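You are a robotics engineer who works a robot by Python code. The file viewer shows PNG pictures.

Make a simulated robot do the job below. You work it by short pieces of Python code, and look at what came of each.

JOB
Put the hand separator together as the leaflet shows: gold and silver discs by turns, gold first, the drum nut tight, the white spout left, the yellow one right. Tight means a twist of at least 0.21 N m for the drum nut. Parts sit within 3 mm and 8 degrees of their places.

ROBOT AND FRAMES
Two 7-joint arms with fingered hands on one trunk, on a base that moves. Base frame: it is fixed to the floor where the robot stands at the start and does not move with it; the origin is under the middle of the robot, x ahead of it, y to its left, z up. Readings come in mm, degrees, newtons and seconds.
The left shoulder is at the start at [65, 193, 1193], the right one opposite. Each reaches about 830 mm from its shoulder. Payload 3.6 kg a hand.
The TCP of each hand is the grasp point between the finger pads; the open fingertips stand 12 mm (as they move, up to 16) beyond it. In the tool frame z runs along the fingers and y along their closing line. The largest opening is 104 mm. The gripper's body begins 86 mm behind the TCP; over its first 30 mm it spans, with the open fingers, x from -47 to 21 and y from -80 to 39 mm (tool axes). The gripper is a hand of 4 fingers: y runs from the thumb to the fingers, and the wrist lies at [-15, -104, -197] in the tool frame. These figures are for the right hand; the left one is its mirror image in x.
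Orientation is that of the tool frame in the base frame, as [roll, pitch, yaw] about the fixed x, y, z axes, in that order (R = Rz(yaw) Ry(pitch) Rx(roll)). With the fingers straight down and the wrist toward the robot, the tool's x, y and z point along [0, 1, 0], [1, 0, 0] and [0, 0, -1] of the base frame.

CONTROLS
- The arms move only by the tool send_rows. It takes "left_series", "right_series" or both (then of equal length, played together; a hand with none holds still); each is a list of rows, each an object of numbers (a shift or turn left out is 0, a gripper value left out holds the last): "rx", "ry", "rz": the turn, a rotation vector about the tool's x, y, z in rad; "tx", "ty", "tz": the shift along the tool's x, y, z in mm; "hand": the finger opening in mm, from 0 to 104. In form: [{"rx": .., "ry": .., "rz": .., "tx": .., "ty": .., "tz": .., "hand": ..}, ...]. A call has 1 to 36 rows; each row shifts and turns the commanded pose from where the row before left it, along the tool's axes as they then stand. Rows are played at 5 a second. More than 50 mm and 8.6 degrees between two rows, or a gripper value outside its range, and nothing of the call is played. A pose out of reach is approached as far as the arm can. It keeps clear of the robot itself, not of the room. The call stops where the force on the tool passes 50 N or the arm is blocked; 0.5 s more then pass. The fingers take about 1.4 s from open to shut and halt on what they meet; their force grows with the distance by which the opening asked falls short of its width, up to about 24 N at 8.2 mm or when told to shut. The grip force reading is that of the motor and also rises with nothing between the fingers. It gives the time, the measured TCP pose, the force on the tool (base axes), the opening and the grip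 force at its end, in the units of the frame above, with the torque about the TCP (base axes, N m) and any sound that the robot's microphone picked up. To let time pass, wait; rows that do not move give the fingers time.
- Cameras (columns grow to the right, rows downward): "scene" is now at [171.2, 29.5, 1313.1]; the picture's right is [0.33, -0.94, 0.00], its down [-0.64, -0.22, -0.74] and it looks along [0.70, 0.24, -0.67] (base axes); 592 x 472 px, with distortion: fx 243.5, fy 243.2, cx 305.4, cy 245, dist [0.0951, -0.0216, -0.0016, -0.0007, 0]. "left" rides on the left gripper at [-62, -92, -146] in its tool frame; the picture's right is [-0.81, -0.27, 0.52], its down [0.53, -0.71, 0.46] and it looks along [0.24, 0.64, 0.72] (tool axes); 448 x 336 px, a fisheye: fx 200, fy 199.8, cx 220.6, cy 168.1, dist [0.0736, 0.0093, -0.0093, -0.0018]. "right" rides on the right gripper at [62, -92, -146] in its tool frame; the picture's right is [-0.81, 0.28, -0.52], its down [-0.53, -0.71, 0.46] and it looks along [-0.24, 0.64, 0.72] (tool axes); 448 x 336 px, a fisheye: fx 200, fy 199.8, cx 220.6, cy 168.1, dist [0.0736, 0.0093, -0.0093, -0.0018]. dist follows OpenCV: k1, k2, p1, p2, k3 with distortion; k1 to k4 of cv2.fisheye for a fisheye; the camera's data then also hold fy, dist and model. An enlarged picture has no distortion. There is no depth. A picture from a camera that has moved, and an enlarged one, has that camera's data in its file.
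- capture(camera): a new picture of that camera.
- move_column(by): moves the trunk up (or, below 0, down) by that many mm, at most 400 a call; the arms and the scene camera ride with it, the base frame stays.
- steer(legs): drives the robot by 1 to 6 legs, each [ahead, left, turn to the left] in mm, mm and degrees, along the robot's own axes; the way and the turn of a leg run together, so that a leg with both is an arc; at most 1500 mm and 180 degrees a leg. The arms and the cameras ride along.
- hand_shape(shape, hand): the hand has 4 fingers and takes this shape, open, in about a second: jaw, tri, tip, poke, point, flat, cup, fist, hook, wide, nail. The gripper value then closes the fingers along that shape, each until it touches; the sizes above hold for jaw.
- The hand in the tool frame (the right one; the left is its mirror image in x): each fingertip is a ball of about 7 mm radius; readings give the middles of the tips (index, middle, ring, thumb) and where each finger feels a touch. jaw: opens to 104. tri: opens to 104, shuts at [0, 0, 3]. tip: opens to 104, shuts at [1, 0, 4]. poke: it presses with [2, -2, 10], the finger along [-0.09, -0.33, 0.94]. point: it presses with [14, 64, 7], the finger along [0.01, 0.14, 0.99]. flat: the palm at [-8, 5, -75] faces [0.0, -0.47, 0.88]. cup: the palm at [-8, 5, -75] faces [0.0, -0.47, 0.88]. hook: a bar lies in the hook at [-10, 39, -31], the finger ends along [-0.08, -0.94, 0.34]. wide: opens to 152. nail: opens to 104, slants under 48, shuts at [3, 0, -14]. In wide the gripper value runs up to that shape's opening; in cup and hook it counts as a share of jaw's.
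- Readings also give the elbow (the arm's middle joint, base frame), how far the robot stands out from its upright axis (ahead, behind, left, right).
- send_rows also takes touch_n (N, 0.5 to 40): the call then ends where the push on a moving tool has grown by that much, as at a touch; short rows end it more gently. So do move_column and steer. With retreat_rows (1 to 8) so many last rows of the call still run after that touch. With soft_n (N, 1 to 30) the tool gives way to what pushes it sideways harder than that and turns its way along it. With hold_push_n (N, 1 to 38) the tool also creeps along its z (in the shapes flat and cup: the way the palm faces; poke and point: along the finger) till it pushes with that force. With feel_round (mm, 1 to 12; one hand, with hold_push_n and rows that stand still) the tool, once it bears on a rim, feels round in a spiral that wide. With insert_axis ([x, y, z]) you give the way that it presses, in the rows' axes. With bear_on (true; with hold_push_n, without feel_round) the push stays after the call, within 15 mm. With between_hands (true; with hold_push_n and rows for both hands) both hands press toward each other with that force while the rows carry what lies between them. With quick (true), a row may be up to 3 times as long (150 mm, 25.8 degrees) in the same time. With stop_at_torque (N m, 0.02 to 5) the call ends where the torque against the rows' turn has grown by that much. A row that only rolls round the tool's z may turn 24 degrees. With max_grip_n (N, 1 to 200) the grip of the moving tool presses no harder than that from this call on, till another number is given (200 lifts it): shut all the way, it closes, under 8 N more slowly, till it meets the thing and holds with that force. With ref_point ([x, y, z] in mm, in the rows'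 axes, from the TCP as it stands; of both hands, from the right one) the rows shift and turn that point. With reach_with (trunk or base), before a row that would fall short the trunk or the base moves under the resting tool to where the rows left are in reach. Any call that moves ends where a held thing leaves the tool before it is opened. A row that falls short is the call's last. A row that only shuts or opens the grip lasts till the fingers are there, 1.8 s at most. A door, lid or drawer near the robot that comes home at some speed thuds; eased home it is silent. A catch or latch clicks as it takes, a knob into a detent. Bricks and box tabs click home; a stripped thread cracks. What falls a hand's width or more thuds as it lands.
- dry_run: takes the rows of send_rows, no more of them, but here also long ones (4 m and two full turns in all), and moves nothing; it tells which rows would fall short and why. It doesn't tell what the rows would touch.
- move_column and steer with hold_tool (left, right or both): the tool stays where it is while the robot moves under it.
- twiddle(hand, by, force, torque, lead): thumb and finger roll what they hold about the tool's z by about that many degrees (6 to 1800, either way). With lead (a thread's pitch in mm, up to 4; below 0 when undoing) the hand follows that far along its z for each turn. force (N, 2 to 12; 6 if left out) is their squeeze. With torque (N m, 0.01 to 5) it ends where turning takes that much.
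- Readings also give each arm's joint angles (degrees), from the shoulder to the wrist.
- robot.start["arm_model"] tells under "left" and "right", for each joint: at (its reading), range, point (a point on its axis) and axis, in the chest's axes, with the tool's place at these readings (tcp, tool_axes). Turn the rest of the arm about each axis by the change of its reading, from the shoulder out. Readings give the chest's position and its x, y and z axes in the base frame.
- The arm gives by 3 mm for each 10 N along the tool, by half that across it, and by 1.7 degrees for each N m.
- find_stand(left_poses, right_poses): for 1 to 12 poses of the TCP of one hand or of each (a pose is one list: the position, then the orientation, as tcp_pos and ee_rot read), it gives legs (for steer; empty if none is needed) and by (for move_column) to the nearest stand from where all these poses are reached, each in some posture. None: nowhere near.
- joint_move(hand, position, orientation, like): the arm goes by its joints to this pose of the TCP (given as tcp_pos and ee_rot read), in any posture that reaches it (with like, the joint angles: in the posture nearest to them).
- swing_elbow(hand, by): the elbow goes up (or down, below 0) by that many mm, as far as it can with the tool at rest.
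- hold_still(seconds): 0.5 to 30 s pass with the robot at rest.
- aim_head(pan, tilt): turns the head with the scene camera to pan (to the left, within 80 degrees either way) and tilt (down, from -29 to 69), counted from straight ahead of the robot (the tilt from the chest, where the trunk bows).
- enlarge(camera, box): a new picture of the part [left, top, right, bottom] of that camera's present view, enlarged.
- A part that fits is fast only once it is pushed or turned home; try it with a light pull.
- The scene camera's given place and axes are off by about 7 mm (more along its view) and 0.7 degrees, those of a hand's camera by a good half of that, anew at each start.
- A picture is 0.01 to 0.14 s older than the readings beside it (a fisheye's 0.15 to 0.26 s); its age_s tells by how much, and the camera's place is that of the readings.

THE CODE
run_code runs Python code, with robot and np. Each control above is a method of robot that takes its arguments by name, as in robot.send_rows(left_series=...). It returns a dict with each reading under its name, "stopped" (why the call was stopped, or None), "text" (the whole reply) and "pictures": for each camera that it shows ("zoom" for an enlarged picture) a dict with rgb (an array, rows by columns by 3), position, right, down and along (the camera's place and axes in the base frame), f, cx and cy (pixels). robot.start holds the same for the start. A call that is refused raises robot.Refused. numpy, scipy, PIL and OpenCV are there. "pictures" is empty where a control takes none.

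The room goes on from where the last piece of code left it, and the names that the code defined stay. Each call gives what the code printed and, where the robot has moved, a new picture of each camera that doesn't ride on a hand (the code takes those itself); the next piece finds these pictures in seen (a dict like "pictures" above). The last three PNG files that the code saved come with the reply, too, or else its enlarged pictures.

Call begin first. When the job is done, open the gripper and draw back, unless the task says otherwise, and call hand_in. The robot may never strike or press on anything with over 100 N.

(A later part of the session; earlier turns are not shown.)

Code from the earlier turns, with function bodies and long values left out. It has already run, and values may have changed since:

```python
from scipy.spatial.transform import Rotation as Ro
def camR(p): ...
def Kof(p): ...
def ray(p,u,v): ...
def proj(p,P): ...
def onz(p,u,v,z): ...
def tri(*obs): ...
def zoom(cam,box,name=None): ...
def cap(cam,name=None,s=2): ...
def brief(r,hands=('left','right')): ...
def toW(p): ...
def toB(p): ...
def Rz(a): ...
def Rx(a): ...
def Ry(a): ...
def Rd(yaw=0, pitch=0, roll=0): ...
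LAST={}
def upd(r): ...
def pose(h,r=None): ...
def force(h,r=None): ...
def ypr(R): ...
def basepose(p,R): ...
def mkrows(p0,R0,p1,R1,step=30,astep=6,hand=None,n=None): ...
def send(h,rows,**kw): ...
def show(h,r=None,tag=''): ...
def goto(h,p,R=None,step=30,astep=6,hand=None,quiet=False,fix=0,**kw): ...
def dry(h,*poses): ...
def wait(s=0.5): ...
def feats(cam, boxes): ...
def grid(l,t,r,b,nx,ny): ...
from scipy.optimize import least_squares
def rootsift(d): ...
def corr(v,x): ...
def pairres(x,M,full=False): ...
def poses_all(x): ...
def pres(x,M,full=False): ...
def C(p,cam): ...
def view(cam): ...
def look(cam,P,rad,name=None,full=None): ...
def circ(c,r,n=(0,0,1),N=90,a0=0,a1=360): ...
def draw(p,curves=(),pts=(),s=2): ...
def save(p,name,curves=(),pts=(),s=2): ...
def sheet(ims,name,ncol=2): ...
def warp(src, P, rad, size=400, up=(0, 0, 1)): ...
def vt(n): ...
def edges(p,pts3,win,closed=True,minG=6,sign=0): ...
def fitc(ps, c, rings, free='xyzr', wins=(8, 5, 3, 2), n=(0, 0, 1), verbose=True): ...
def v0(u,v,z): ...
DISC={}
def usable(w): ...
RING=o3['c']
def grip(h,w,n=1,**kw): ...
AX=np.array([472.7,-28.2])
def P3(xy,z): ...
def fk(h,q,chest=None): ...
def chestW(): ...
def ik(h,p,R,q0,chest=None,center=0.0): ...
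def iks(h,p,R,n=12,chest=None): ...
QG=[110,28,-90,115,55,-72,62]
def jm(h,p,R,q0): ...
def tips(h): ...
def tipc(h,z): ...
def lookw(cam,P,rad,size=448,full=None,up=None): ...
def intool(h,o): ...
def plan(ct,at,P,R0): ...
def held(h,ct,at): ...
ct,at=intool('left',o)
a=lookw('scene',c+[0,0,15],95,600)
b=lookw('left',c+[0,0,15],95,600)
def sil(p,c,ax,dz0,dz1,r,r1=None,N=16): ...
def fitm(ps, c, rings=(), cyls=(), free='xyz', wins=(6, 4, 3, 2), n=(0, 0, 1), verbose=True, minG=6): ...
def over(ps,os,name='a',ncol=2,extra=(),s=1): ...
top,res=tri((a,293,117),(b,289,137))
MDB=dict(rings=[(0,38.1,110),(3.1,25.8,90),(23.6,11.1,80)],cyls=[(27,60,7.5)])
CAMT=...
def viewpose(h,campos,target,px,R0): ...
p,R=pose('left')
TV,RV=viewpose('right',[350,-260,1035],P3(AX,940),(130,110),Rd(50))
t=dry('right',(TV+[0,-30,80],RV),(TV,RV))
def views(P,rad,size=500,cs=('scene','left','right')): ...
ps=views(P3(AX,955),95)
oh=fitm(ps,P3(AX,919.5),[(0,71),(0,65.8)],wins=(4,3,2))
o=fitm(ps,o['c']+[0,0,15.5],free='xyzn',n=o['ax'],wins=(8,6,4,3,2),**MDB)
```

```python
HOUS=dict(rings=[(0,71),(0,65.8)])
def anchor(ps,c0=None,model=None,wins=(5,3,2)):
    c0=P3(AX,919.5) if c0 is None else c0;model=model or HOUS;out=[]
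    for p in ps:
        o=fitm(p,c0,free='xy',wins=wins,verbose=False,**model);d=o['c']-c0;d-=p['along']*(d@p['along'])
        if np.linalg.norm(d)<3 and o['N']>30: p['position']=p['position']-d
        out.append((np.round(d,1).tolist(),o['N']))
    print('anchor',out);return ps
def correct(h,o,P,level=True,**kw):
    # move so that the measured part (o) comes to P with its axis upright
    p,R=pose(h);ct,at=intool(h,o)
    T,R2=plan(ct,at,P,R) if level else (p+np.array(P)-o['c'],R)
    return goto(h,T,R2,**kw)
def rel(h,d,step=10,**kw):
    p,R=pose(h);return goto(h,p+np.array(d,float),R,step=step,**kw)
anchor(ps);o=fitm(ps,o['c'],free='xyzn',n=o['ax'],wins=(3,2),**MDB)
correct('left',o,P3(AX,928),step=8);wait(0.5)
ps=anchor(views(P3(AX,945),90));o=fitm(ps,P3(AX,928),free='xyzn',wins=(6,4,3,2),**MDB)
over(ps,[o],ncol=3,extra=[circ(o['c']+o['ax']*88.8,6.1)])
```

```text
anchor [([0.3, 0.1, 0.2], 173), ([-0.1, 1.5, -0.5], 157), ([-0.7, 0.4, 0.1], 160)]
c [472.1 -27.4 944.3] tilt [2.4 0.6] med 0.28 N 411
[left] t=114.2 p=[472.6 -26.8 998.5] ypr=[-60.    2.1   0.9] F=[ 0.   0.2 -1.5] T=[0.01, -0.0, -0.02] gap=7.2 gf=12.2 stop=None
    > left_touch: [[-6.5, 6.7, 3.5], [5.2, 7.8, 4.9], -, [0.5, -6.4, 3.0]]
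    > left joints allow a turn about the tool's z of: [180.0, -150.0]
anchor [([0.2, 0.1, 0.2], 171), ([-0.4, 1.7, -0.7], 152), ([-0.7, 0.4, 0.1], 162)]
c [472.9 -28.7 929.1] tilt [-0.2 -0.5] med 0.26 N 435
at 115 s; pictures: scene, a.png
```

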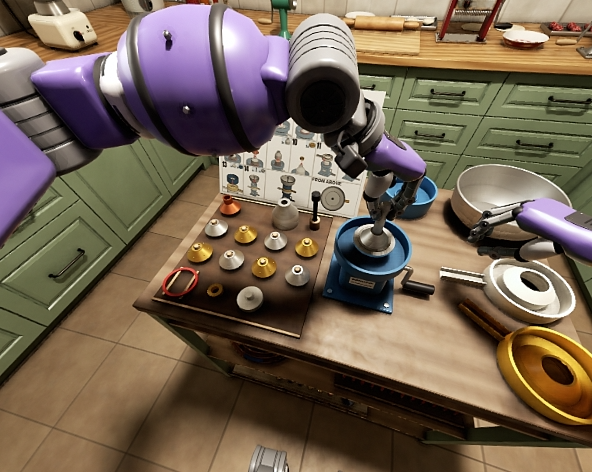

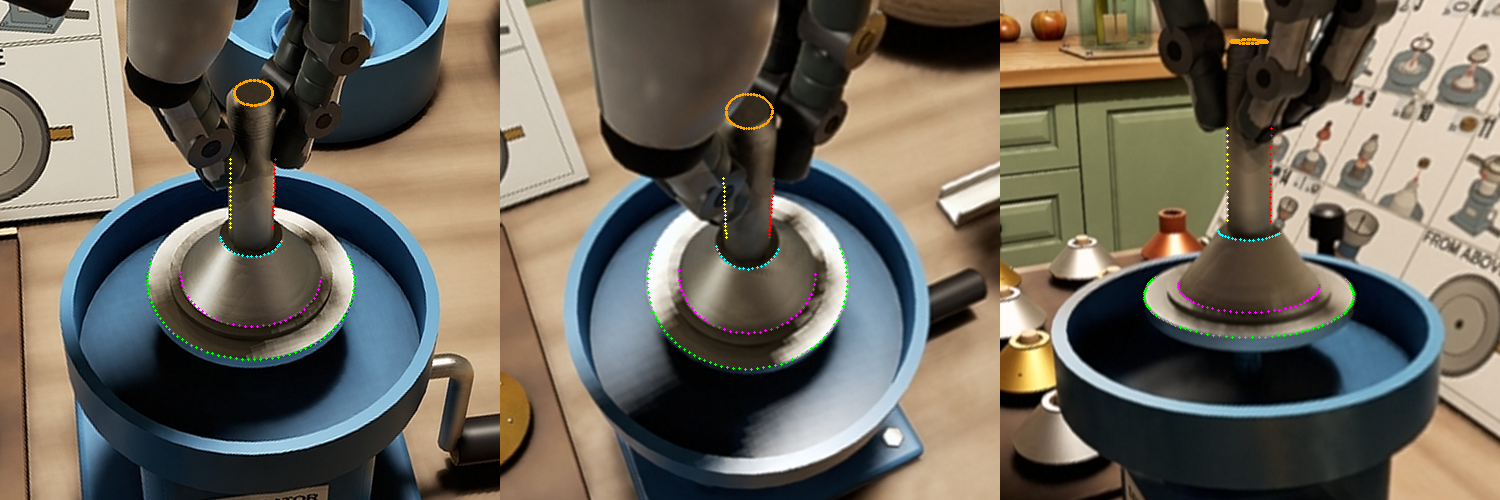

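```python
ct,at=intool('left',o)
r=rel('left',[0,0.3,-34],step=2,touch_n=3);wait(0.5);show('left')
c,ax=held('left',ct,at);print('expected',c)
ps=anchor(views(P3(AX,935),90));o=fitm(ps,c,free='xyzn',wins=(6,4,3,2),**MDB)
over(ps,[o],ncol=3,extra=[circ(o['c']+o['ax']*88.8,6.1)])
```

```text
[left] t=118.2 p=[471.8 -25.3 976.2] ypr=[-60.    2.1   0.9] F=[ 0.5 -0.8  0.1] T=[-0.04, 0.02, 0.0] gap=7.3 gf=12.1 stop=stopped in row 15 (left hand): the force on the tool changed by as much as was asked; the commanded pose now lies on the row's line, as far along as the tool got
    > left_touch: [[-5.6, 7.5, 3.5], [4.9, 8.3, 5.7], -, [0.2, -5.2, 3.2]]
    > left joints allow a turn about the tool's z of: [180.0, -150.0]
    > stopped in row 15 (left hand): the force on the tool changed by as much as was asked; the commanded pose now lies on the row's line, as far along as the tool got
[left] t=118.7 p=[471.8 -25.3 976.2] ypr=[-60.    2.1   0.9] F=[-0.2 -1.2  1.3] T=[0.02, -0.02, -0.02] gap=7.3 gf=12.2 stop=None
    > left_mean force: [-0.06, 0.14, -0.01]
    > left_touch: [[-5.6, 6.5, 3.4], [5.3, 8.2, 4.8], -, [0.7, -6.4, 3.1]]
    > right_mean force: [-0.32, 0.01, 0.35]
expected [472.1 -27.3 906.9]
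anchor [([0.2, 0.1, 0.2], 160), ([-0.3, 0.1, -0.2], 147), ([-0.7, 0.4, 0.1], 174)]
c [472.7 -28.2 905.7] tilt [ 0.4 -0.2] med 0.25 N 429
at 119 s; pictures: scene, a.png
```

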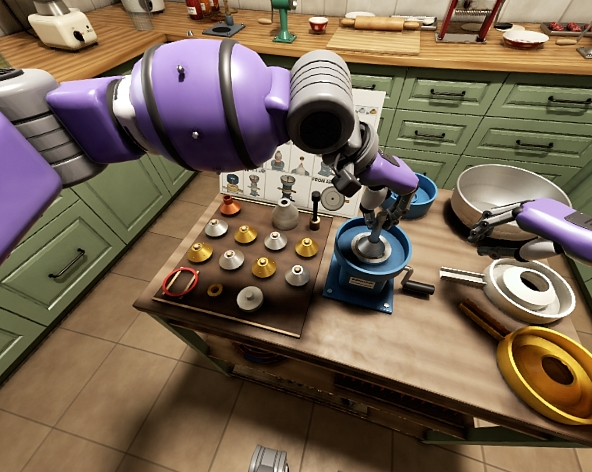

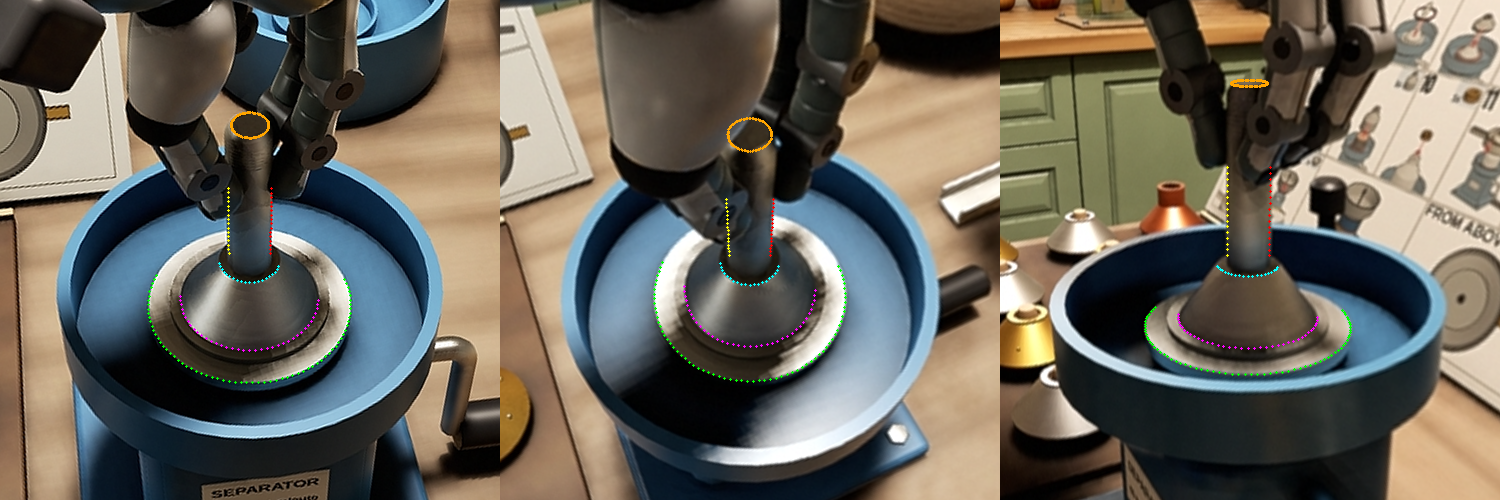

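```python
r=send('left',[{}]*8,hold_push_n=5);show('left')
def twist(h,deg,step=4,ref=None,**kw):
    # turn about the world vertical (deg>0: anticlockwise from above)
    p,R=pose(h);n=int(np.ceil(abs(deg)/step));rv=R.T@np.array([0,0,np.radians(deg)/n])
    rows=[dict(rx=float(rv[0]),ry=float(rv[1]),rz=float(rv[2])) for i in range(n)]
    if ref is not None: kw['ref_point']=[float(a) for a in (np.array(ref)-p)@R]
    return send(h,rows,**kw)
for d in(-15,-15,-15,-15):
    r=twist('left',d,3,ref=P3(AX,975),hold_push_n=4);show('left')
    if r['stopped'] or abs(force('left')[1][2])>0.1: break
ps=anchor(views(P3(AX,935),90));o=fitm(ps,P3(AX,905.7+pose('left')[0][2]-976),free='xyzn',wins=(8,6,4,3,2),**MDB)
over(ps,[o],ncol=3,extra=[circ(o['c']+o['ax']*88.8,6.1)])
```

```text
[left] t=120.5 p=[471.6 -25.6 975.8] ypr=[-59.9   2.2   0.8] F=[-0.5 -0.7  4.3] T=[-0.04, -0.0, -0.01] gap=7.2 gf=11.8 stop=None
    > left_mean force: [-0.35, -0.05, 3.08]
    > left_touch: [[-5.5, 7.2, 3.8], [4.4, 7.9, 5.4], -, [0.0, -5.7, 2.4]]
    > right_mean force: [-0.1, 0.04, 0.24]
    > left joints allow a turn about the tool's z of: [180.0, -150.0]
[left] t=122.0 p=[473.5 -24.5 973.6] ypr=[-74.8   2.4   1.1] F=[ 1.1 -0.3  3.5] T=[-0.01, 0.01, 0.08] gap=6.9 gf=12.2 stop=None
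    > left_touch: [[-6.2, 6.6, 4.6], [6.0, 7.2, 5.8], -, [-2.8, -6.2, 2.4]]
    > left joints allow a turn about the tool's z of: [160.0, -170.0]
[left] t=123.5 p=[473.2 -26.4 975. ] ypr=[-89.9   2.3   1.1] F=[2.1 1.  3.7] T=[-0.06, -0.04, 0.14] gap=6.6 gf=11.9 stop=None
    > left_touch: [[-6.4, 8.8, 3.7], [4.5, 5.8, 5.5], -, [-2.0, -5.3, 2.9]]
    > left joints allow a turn about the tool's z of: [150.0, -180.0]
anchor [([0.2, 0.0, 0.2], 158), ([0.2, 1.0, -0.4], 146), ([-0.7, 0.4, 0.1], 174)]
c [472.7 -28.1 905.6] tilt [-0.2 -0.3] med 0.25 N 440
at 123 s; pictures: scene, a.png
```

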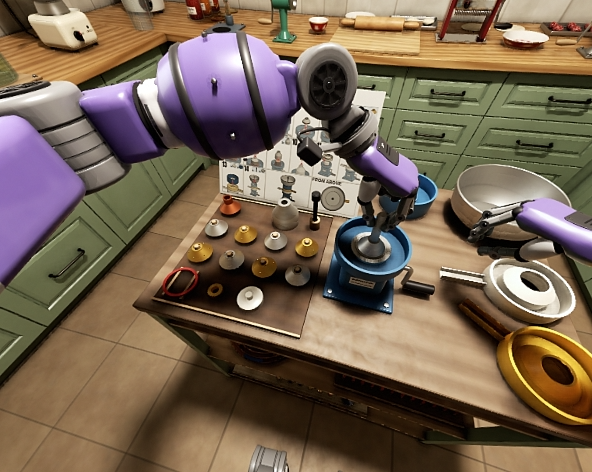

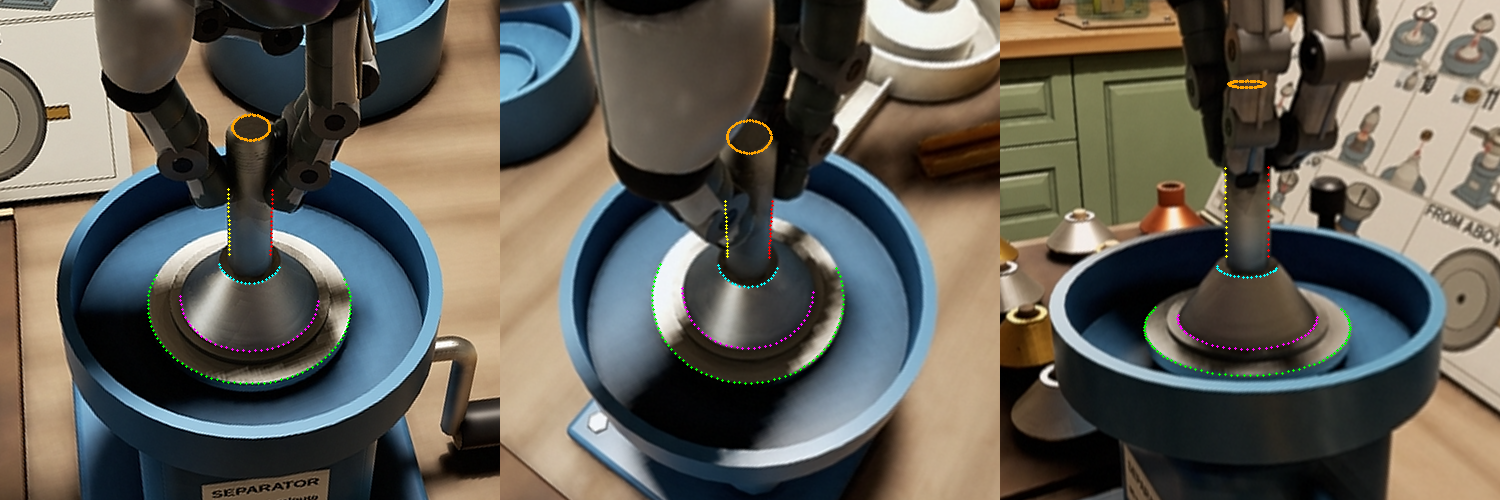

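```python
twist('left',12,3,ref=P3(AX,975));show('left')
grip('left',20,1);grip('left',45,1)
rel('left',[0,0,70],step=15,touch_n=6)
goto('left',[440,200,1040],Rd(-60),quiet=True)
ps=anchor(views(P3(AX,940),90,cs=('scene','right')));o=fitm(ps,P3(AX,905.6),free='xyzn',wins=(6,4,3,2),rings=MDB['rings'],cyls=[(27,80,7.5)])
over(ps,[o],ncol=3,extra=[circ(o['c']+o['ax']*88.8,6.1)])
```

```text
[left] t=124.7 p=[473.6 -25.8 975.9] ypr=[-78.    2.4   1.1] F=[ 0.3 -0.1  3. ] T=[-0.04, 0.01, 0.06] gap=6.3 gf=12.0 stop=None
    > left_touch: [[-5.9, 7.8, 3.7], [4.5, 7.4, 6.0], -, [-0.3, -6.1, 3.0]]
    > left joints allow a turn about the tool's z of: [160.0, -170.0]
[left] t=131.5 p=[ 474.2  -24.6 1044.4] ypr=[-78.    2.2   1.2] F=[-0.7 -0.3  0.2] T=[0.01, -0.01, -0.03] gap=41.0 gf=0.1 stop=None
    > left joints allow a turn about the tool's z of: [150.0, -200.0]
anchor [([0.3, -0.1, 0.2], 179), ([-0.4, 0.1, -0.1], 175)]
c [472.7 -28.2 905.5] tilt [-0.2 -0.4] med 0.23 N 302
at 134 s; pictures: scene, a.png
```

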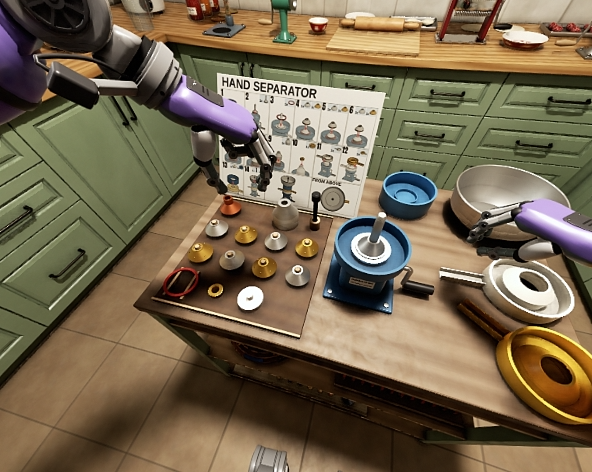

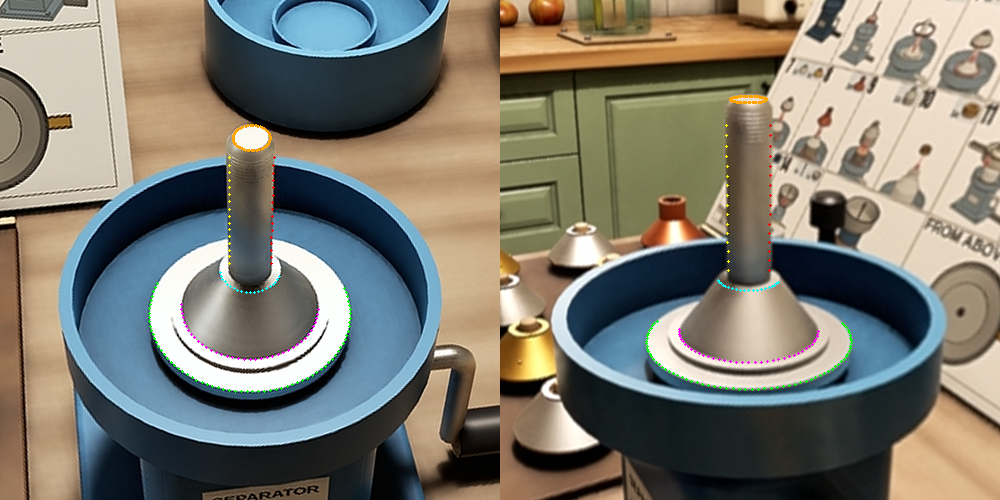

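```python
R=Rd(-90);T=P3(RING,800.6)-R@[0,-0.5,0]
print(dry('left',(T+[0,0,100],R),(T,R),(T+[20,0,220],R),(P3(AX,1030),R),(P3(AX,920),R)).split('\n')[0])
goto('left',T+[0,0,110],R,step=40,hand=86,quiet=True)
goto('left',T+[0,0,25],R,step=20,fix=1,quiet=True);wait(0.5);show('left')
ps=views(RING,65,cs=('scene','left'))
MR=dict(rings=[(0,35.8),(0,30.4)])
o=fitm(ps,RING,wins=(4,3,2),**MR)
oo=fitc(ps[0],RING-[0,0,4],[(0,35.8,220,320)],free='z',wins=(5,3,2))
over(ps,[o],extra=tipc('left',ps[0])+oo['curves'])
for p_ in ps: fitm(p_,RING,free='xy',wins=(4,3,2),**MR)
```

```text
every row is in reach
[left] t=137.6 p=[359.5 359.7 826.5] ypr=[-90.2  -0.4  -0.1] F=[-0.6 -0.6 -0.1] T=[0.0, -0.04, 0.01] gap=85.8 gf=0.0 stop=None
    > left_mean force: [-0.02, 0.24, -0.12]
    > right_mean force: [0.1, 0.18, -0.24]
c [359.4 360.6 798.5] tilt [0. 0.] med 0.26 N 207
c [358.9 360.  795.5] r [35.8] dz [0.] tilt [0. 0.] med 0.22 N 48
c [359.1 360.1 799.2] tilt [0. 0.] med 0.24 N 152
c [359.  360.8 799.2] tilt [0. 0.] med 0.46 N 52
at 138 s; pictures: scene, a.png
```

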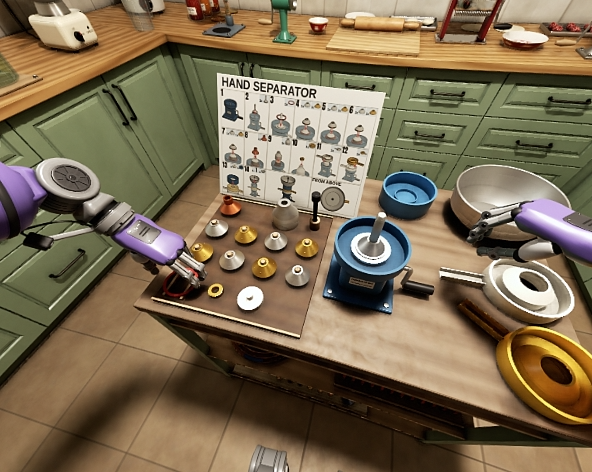

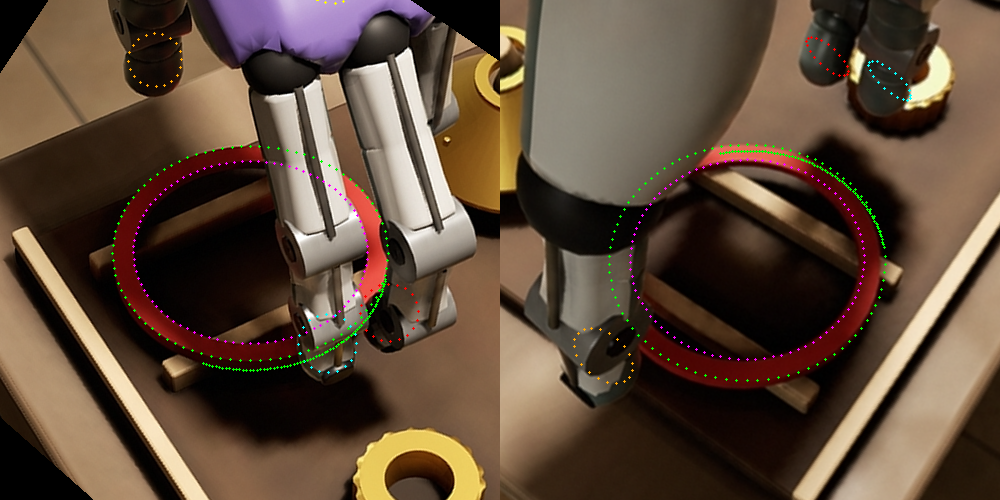

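```python
T=P3([359.1,360.2],801.2)-R@[0,-0.5,0]
r=goto('left',T,R,step=4,touch_n=2.5);wait(0.5);show('left')
r=grip('left',76,1);r=grip('left',0,4,max_grip_n=5);show('left');print(r['left_fingertips'])
```

```text
[left] t=139.5 p=[357.5 358.1 802.4] ypr=[-90.2   0.1   0. ] F=[0.1 0.2 0.4] T=[-0.01, -0.01, -0.03] gap=85.8 gf=0.1 stop=None
    > left joints allow a turn about the tool's z of: [120.0, -50.0]
[left] t=140.0 p=[357.5 358.1 802.3] ypr=[-90.2   0.1   0. ] F=[ 0.2  0.7 -0.1] T=[0.03, 0.04, -0.03] gap=85.8 gf=0.2 stop=None
    > left_mean force: [0.53, -0.03, 0.17]
    > right_mean force: [0.01, 0.46, -0.01]
[left] t=142.7 p=[357.5 358.1 802.5] ypr=[-90.2   0.1   0. ] F=[-0.5 -0.8  0.6] T=[-0.01, -0.02, -0.01] gap=64.7 gf=5.3 stop=None
    > left_mean force: [-0.02, -0.19, 0.08]
    > left_touch: [[-8.6, 34.3, 4.3], [8.4, 35.9, 3.7], -, [0.5, -34.3, 3.3]]
    > right_mean force: [0.15, -0.01, 0.15]
    > left joints allow a turn about the tool's z of: [120.0, -50.0]
[[-9.3, 40.9, 4.6], [9.1, 39.9, 3.8], [25.0, -7.1, -63.0], [-0.5, -40.3, 3.2]]
at 143 s; pictures: scene
```

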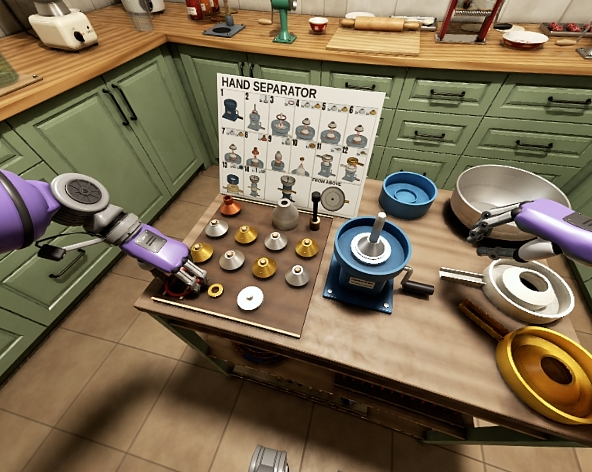

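```python
p0,R=pose('left');ct=(P3([357.5,358.3],799.2)-p0)@R;at=np.array([0,0,-1.])
rel('left',[0,0,25],step=5);
z=lookw('left',held('left',ct,at)[0],60);o=fitm(z,held('left',ct,at)[0],free='xy',wins=(8,4,3,2),**MR);over([z],[o],'b')
if LAST['left_finger_gap']>55:
    goto('left',[400,340,1030],R,step=25,quiet=True)
    T,R2=plan(ct,at,P3(AX,1025),Rd(-80));goto('left',T,R2,step=25,quiet=True)
    T,R2=plan(ct,at,P3(AX,960),Rd(-80));goto('left',T,R2,step=8,touch_n=3);wait(0.5)
    c,ax=held('left',ct,at)
    ps=anchor(views(P3(AX,950),90));o=fitm(ps,c,free='xyzn',wins=(8,6,4,3,2),**MR);over(ps,[o],ncol=3)
```

```text
[left] t=144.0 p=[358.  359.  825.3] ypr=[-90.2   0.1   0. ] F=[-0.1 -0.9 -0.4] T=[0.0, 0.0, 0.02] gap=68.1 gf=5.0 stop=None
    > left_touch: [[-7.7, 34.7, 3.2], [8.4, 35.7, 4.5], -, [1.1, -33.8, 4.5]]
    > left joints allow a turn about the tool's z of: [120.0, -50.0]
c [359.3 359.  822. ] tilt [0. 0.] med 0.32 N 68
[left] t=153.3 p=[472.1 -27.4 960.5] ypr=[-79.8   0.1  -0.2] F=[ 0.5 -0.3  0. ] T=[-0.01, 0.0, 0.02] gap=68.1 gf=4.4 stop=None
    > left_touch: [[-6.8, 35.4, 3.4], [7.2, 36.4, 3.6], -, [1.7, -34.3, 4.2]]
    > left joints allow a turn about the tool's z of: [150.0, -200.0]
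anchor [([0.3, 0.1, 0.2], 153), ([0.1, 0.7, -0.3], 137), ([-0.7, 0.4, 0.1], 162)]
c [475.  -29.3 958. ] tilt [-0.6  0.4] med 0.31 N 318
at 154 s; pictures: scene, b.png, a.png
```

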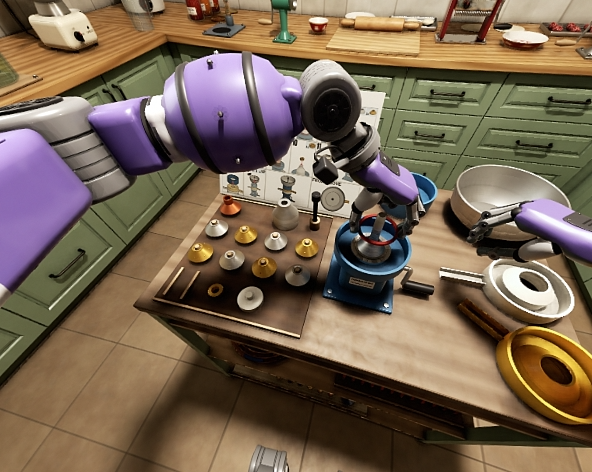

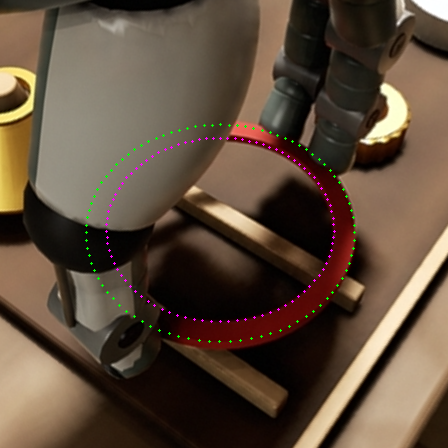

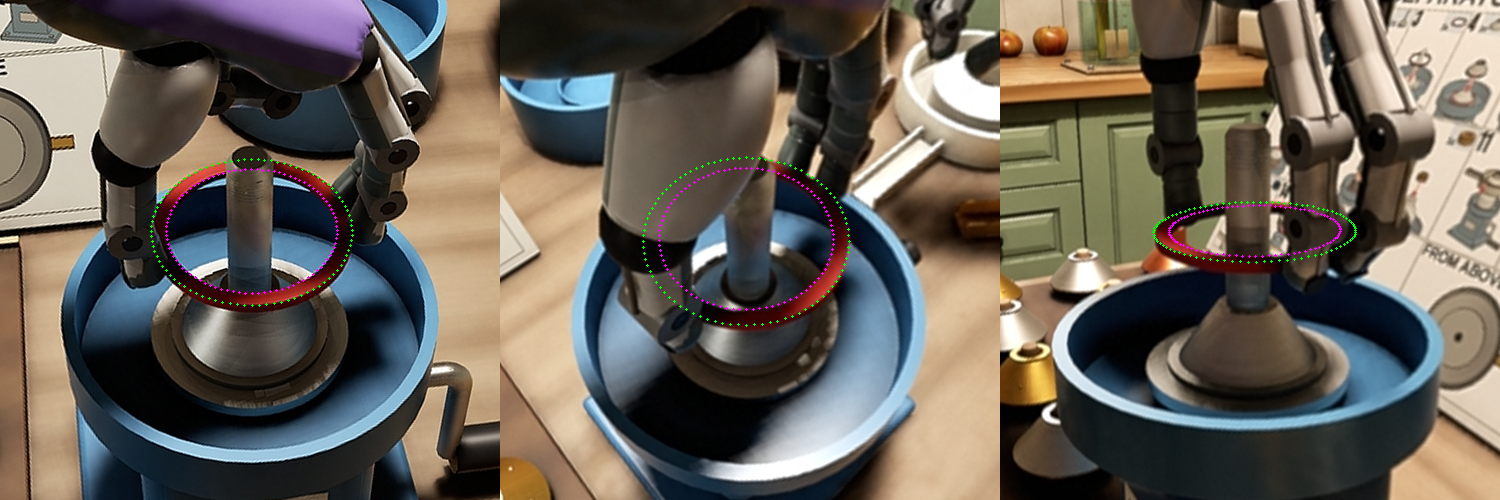

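```python
ct,at=intool('left',o)
correct('left',o,P3(AX,930),step=5,touch_n=2.5,quiet=True)
r=rel('left',[0,0,-18],step=1.5,touch_n=2);wait(0.5);show('left')
c,ax=held('left',ct,at)
ps=anchor(views(P3(AX,940),85));o=fitm(ps,c,free='xyzn',wins=(6,4,3,2),**MR);over(ps,[o],ncol=3)
```

```text
[left] t=158.2 p=[468.6 -26.6 916.2] ypr=[-79.9  -0.5  -0.5] F=[-0.4 -0.2  0.7] T=[-0.03, 0.01, -0.01] gap=68.1 gf=4.7 stop=None
    > left_touch: [[-6.9, 36.0, 3.2], [8.0, 36.0, 3.3], -, [1.6, -34.4, 3.4]]
    > left joints allow a turn about the tool's z of: [150.0, -170.0]
[left] t=158.7 p=[468.5 -26.7 916.3] ypr=[-79.9  -0.5  -0.5] F=[ 0.1  0.3 -0.3] T=[-0.03, -0.01, 0.01] gap=68.1 gf=5.1 stop=None
    > left_mean force: [0.18, -0.01, 0.28]
    > left_touch: [[-7.4, 35.1, 3.7], [7.5, 36.2, 4.0], -, [0.5, -33.0, 3.7]]
    > right_mean force: [-0.17, 0.27, 0.26]
anchor [([0.2, 0.1, 0.2], 141), ([0.0, 0.9, -0.5], 142), ([-0.6, 0.4, 0.1], 158)]
c [472.5 -28.5 912.9] tilt [ 0.1 -0.1] med 0.24 N 294
at 159 s; pictures: scene, a.png
```

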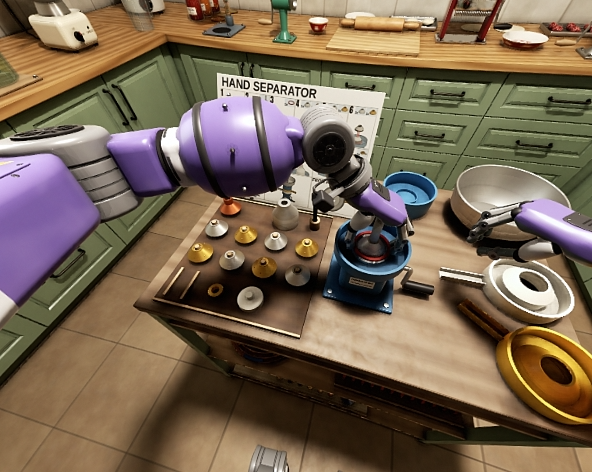

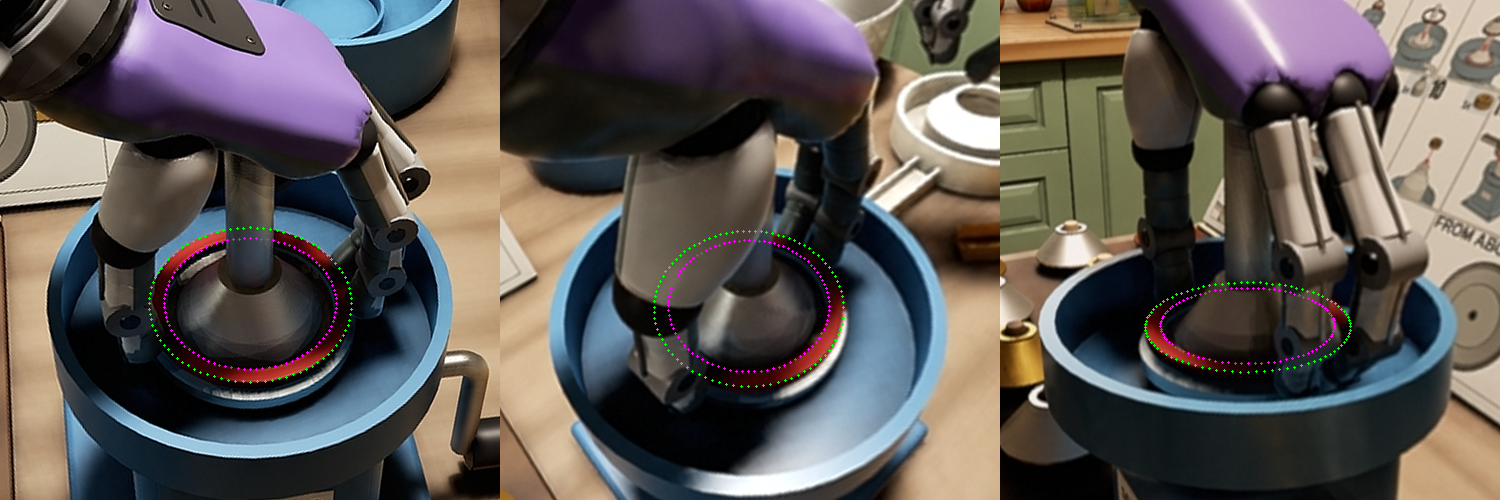

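```python
r=rel('left',[0,0.2,-2.5],step=0.8,touch_n=1.5)
grip('left',78,2)
rel('left',[0,0,110],step=15,touch_n=5,quiet=True)
goto('left',[470,130,1030],Rd(-60),quiet=True)
ps=anchor(views(P3(AX,925),80,cs=('scene','right')));o=fitm(ps,P3(AX,909.5),free='xyzn',wins=(6,4,3,2),rings=[(0,35.8,120),(0,30.4,120)]);over(ps,[o],ncol=3)
```

```text
[left] t=160.0 p=[468.5 -26.8 915.7] ypr=[-79.9  -0.5  -0.5] F=[ 0.2 -0.5  0.5] T=[-0.01, -0.01, 0.01] gap=68.1 gf=5.6 stop=stopped in row 4 (left hand): the force on the tool changed by as much as was asked; the commanded pose now lies on the row's line, as far along as the tool got
    > left_touch: [[-6.9, 34.1, 4.5], [7.9, 36.9, 5.8], -, [-0.6, -33.6, 3.8]]
    > left joints allow a turn about the tool's z of: [150.0, -180.0]
    > stopped in row 4 (left hand): the force on the tool changed by as much as was asked; the commanded pose now lies on the row's line, as far along as the tool got
anchor [([0.2, -0.2, 0.2], 180), ([-0.5, 0.2, -0.2], 175)]
c [472.8 -28.7 909.4] tilt [-0.1  0. ] med 0.21 N 257
at 168 s; pictures: scene, a.png
```

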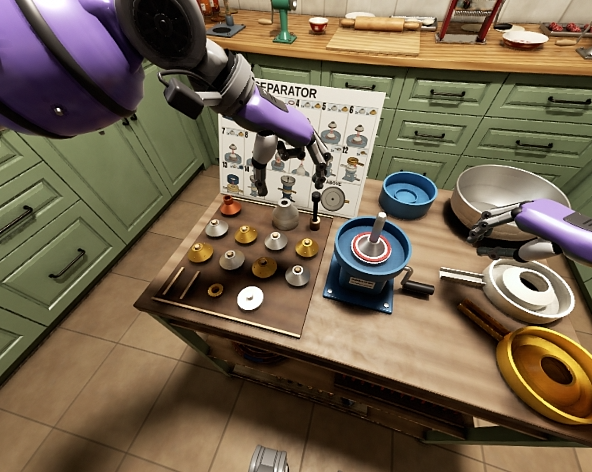

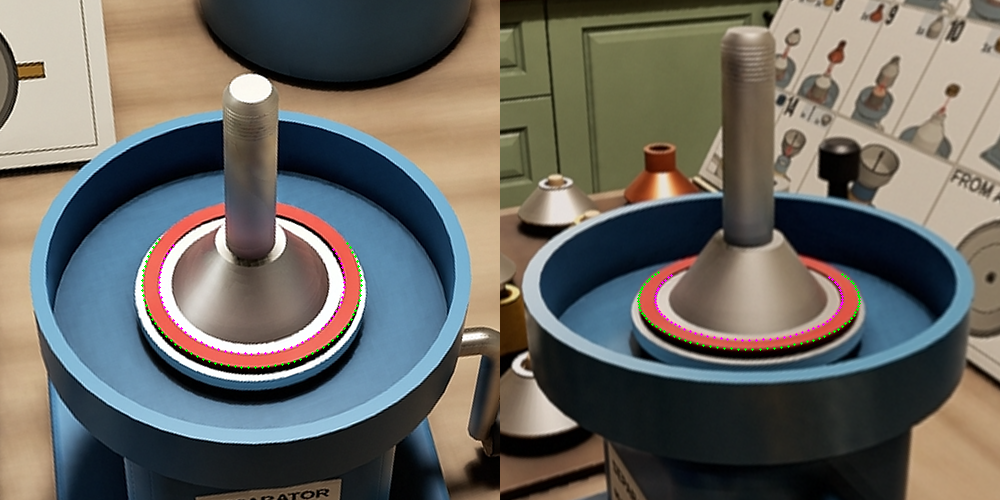

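```python
def settle(h,T,R,tol=0.8,n=3,**kw):
    for k in range(n):
        p,R0=pose(h);e=np.array(T)-p
        if np.linalg.norm(e)<tol: break
        r=send(h,mkrows(p,R0,p+e*0.85,R,step=5)+[{}],**kw)
        if r['stopped']: show(h);break
    return np.array(T)-pose(h)[0]
MD=dict(rings=[(0,12.1),(0,8.3),(-20.8,29,100)])
def pickdisc(k,yaw=-45,dz=803.0):
    R=Rd(yaw);T=P3(DISC[k],dz)-R@[0,-0.5,0]
    t=dry('left',(P3(T,1000),R),(T,R))
    assert 'every row' in t,t
    r=goto('left',P3(T,1000),R,step=40,hand=72,quiet=True);assert not r['stopped']
    r=goto('left',P3(T,850),R,step=35,quiet=True);assert not r['stopped']
    settle('left',P3(T,850),R,1.5,1)
    r=goto('left',P3(T,dz+6),R,step=6,touch_n=3,quiet=True);assert not r['stopped']
    r=goto('left',T,R,step=3,touch_n=3,quiet=True);assert not r['stopped']
    print('pick err',settle('left',T,R,0.9,2))
    grip('left',63,1);r=grip('left',0,3,max_grip_n=5);print(r['left_finger_gap'],r['left_gripper_force'],r['left_touch'] if 'left_touch' in r else None)
    p,R=pose('left');ct=(DISC[k]-p)@R
    r=rel('left',[0,0,36],step=4,touch_n=4,quiet=True);assert not r['stopped']
    return ct,np.array([0,0,-1.])
ct,at=pickdisc('g_a2');show('left')
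c,ax=held('left',ct,at)
ps=views(c-[0,0,10],60,cs=('scene','left'));o=fitm(ps,c,free='xyzn',wins=(8,6,4,3,2),**MD);over(ps,[o]);print(intool('left',o))
```

```text
pick err [-0.2 -1.7 -0.8]
51.8 4.5 [[-7.8, 27.2, 3.7], [8.3, 26.8, 3.3], None, [0.2, -29.9, 3.9]]
[left] t=179.8 p=[437.5 196.3 840. ] ypr=[-45.1   0.1  -0.1] F=[-0.4  0.2 -0.3] T=[-0.01, -0.01, -0.03] gap=51.9 gf=4.8 stop=None
    > left_touch: [[-8.3, 27.4, 4.2], [7.7, 26.6, 4.4], -, [-0.8, -30.0, 2.8]]
    > left joints allow a turn about the tool's z of: [190.0, -140.0]
c [438.4 195.8 856.3] tilt [ 2.9 -0.1] med 0.33 N 111
(array([  0.2,   1. , -16.3]), array([ 0.,  0., -1.]))
at 180 s; pictures: scene, a.png
```

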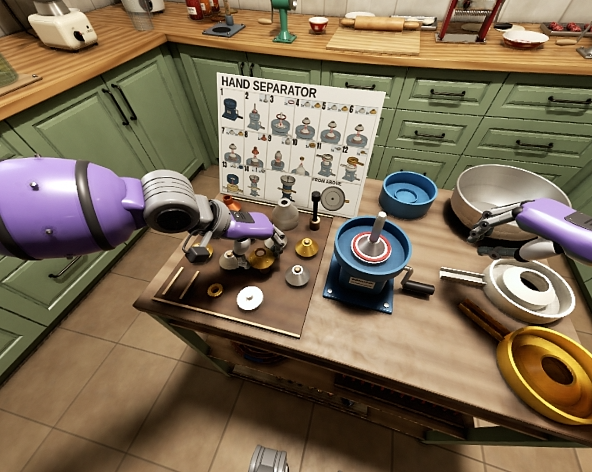

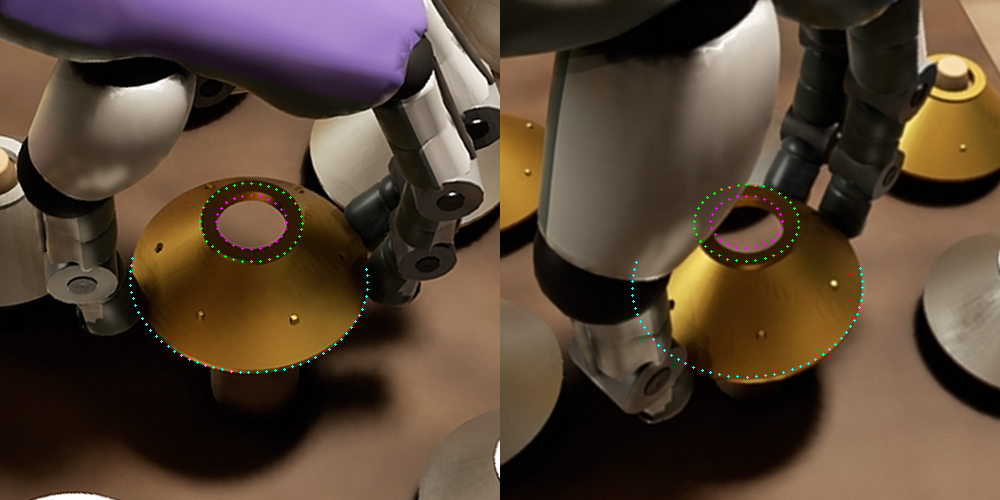

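```python
def hover(ct,at,model,yaw=-65,ztr=1040,zh=1010):
    p,R=pose('left')
    T,R2=plan(ct,at,P3(AX,ztr),Rd(yaw))
    r=goto('left',[p[0],p[1],T[2]],R,step=30,quiet=True);assert not r['stopped']
    r=goto('left',T,R2,step=30,quiet=True);assert not r['stopped']
    T,R2=plan(ct,at,P3(AX,zh),Rd(yaw));r=goto('left',T,R2,step=6,touch_n=2.5,quiet=True);assert not r['stopped']
    wait(0.5);return meas(ct,at,model)
def meas(ct,at,model,name='a',h='left',free='xyzn',cs=('scene','left','right')):
    c,ax=held(h,ct,at);zc=(c[2]+905)/2
    ps=anchor(views(P3(AX,zc),max(85,(c[2]-905)/2+50),600,cs=cs));o=fitm(ps,c,n=ax,free='xyz',wins=(8,6,4),verbose=False,**model)
    o=fitm(ps,o['c'],n=ax,free=free,wins=(4,3,2),**model);over(ps,[o],name,ncol=3);o['ps']=ps;print('  predicted',c);return o
MD=dict(rings=[(0,12.1),(0,8.3,100),(-20.8,29,100)],cyls=[(-18,-4,27.3,14.2)])
o=hover(ct,at,MD)
```

```text
anchor [([0.2, 0.1, 0.2], 150), ([-0.4, 1.1, -0.5], 146), ([-0.9, 0.5, 0.1], 171)]
c [ 472.7  -27.8 1012.9] tilt [ 0.8 -0.1] med 0.50 N 310
  predicted [ 470.5  -26.8 1012.5]
at 186 s; pictures: scene, a.png
```

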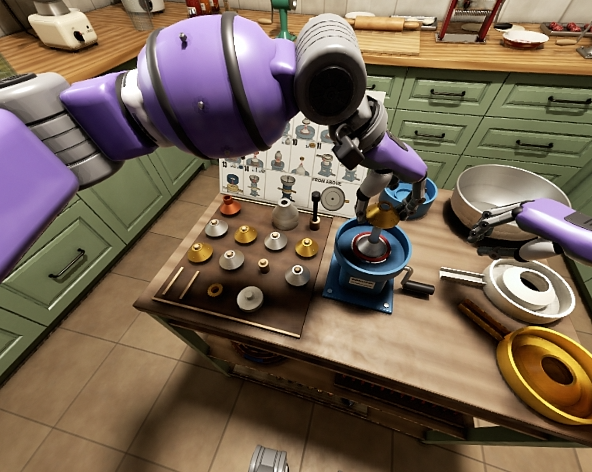

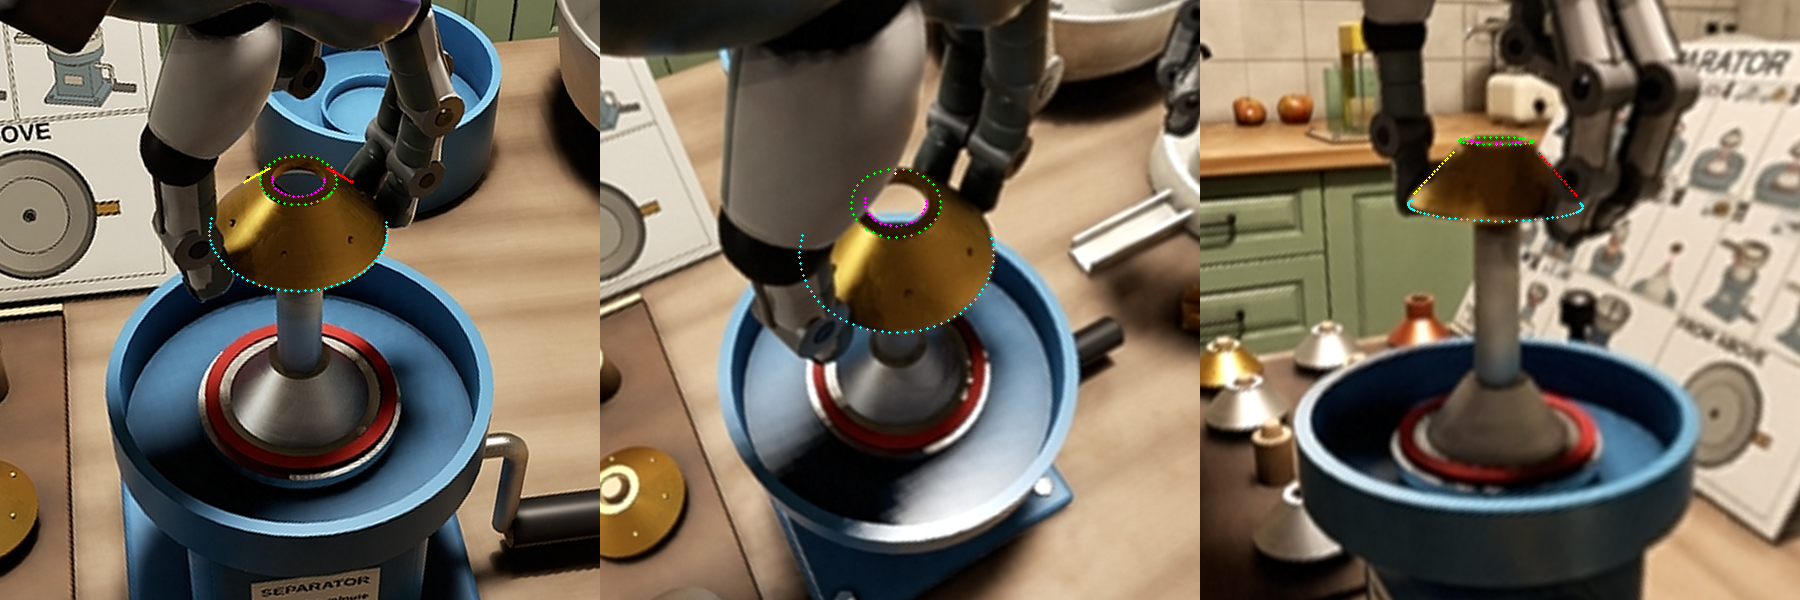

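```python
ct,at=intool('left',o);print(ct)
r=correct('left',o,P3(AX,985),level=False,step=2.5,touch_n=2.5)
if not r['stopped']:
    p,R=pose('left');r=rel('left',[0,0,923-p[2]],step=4,touch_n=2.5)
wait(0.5);o=meas(ct,at,MD)
```

```text
[  0.3   2.1 -17.8]
[left] t=188.6 p=[472.5 -27.3 968.5] ypr=[-64.8   0.1  -0.2] F=[ 0.3 -0.   0.2] T=[0.02, -0.02, -0.02] gap=51.7 gf=5.6 stop=None
    > left_touch: [[-7.1, 26.9, 4.0], [7.8, 26.6, 4.2], -, [0.9, -29.8, 2.8]]
    > left joints allow a turn about the tool's z of: [170.0, -160.0]
[left] t=191.3 p=[471.  -27.2 922.8] ypr=[-64.8   0.2  -0.3] F=[-0.  -0.3  0.5] T=[-0.02, 0.0, -0.02] gap=52.0 gf=5.3 stop=None
    > left_touch: [[-8.1, 26.9, 5.0], [9.3, 27.6, 4.8], -, [1.1, -28.9, 3.3]]
    > left joints allow a turn about the tool's z of: [170.0, -160.0]
anchor [([0.2, 0.0, 0.2], 153), ([-0.7, 1.0, -0.8], 135), ([-0.7, 0.4, 0.0], 149)]
c [471.9 -27.7 939.9] tilt [-0.5  0.3] med 0.41 N 236
  predicted [472.2 -28.9 940.6]
at 192 s; pictures: scene, a.png
```

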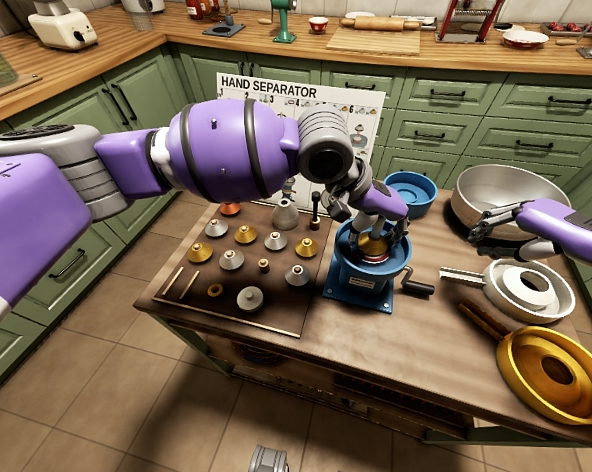

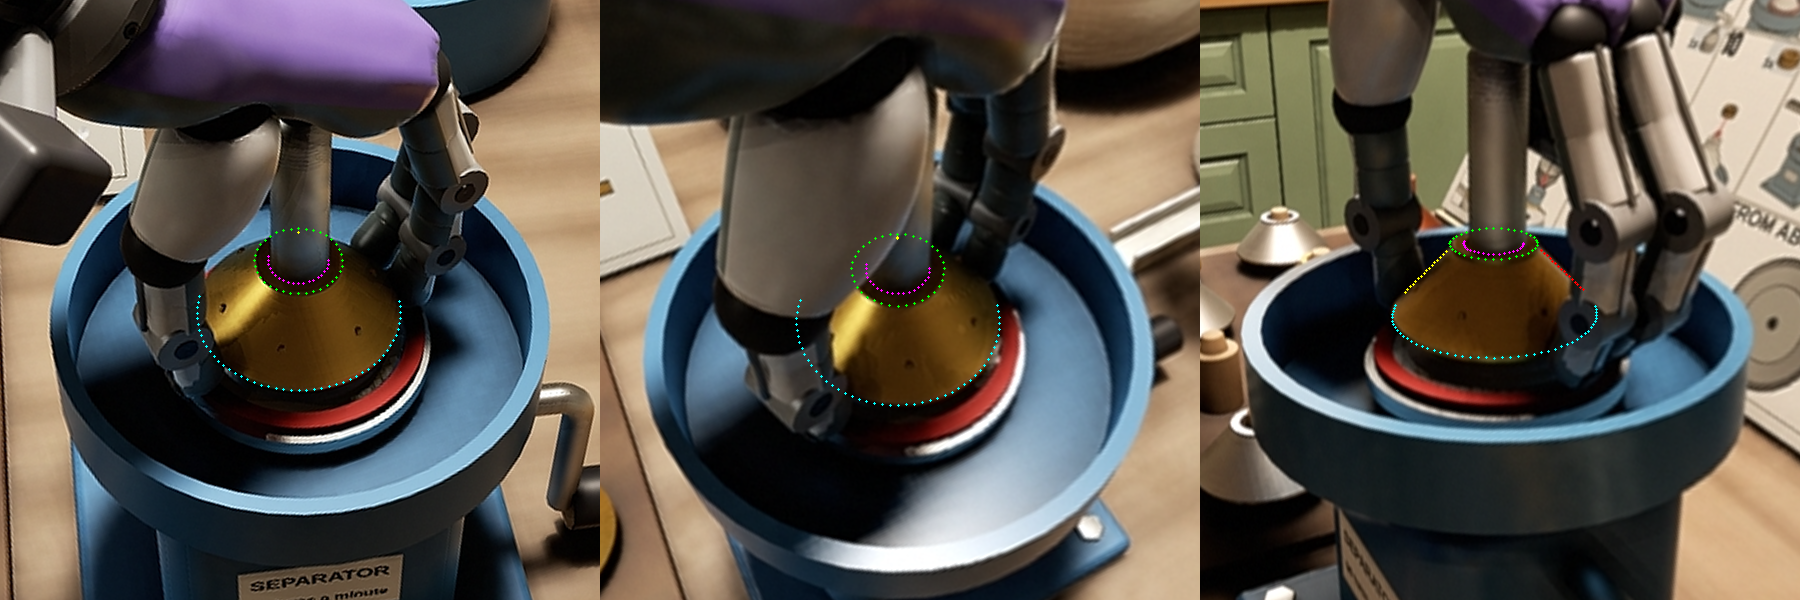

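```python
def letgo(w=68,ztop=1025,park=True):
    grip('left',w,2);p,R=pose('left')
    r=rel('left',[0,0,14],step=7,touch_n=4,quiet=True);assert not r['stopped']
    r=goto('left',[p[0],p[1],ztop],R,step=20,quiet=True);assert not r['stopped']
    if park: goto('left',[470,150,ztop],Rd(-50),quiet=True)
def checkstack(z,model=MD,name='b',zc=935,rad=75):
    ps=anchor(views(P3(AX,zc),rad,600,cs=('scene','right')))
    best=min([fitm(ps,P3(AX,z+d),free='xyz',wins=(4,3,2),verbose=False,**model) for d in(-1.5,0,1.5)],key=lambda o:o['med']/o['N'])
    o=fitm(ps,best['c'],free='xyzn',wins=(3,2),**model);over(ps,[o],name);return o
letgo();o=checkstack(932)
```

```text
anchor [([0.2, -0.1, 0.2], 179), ([-0.5, 0.2, -0.1], 174)]
c [472.4 -28.1 932.7] tilt [0.1 0.1] med 0.25 N 213
at 197 s; pictures: scene, b.png
```

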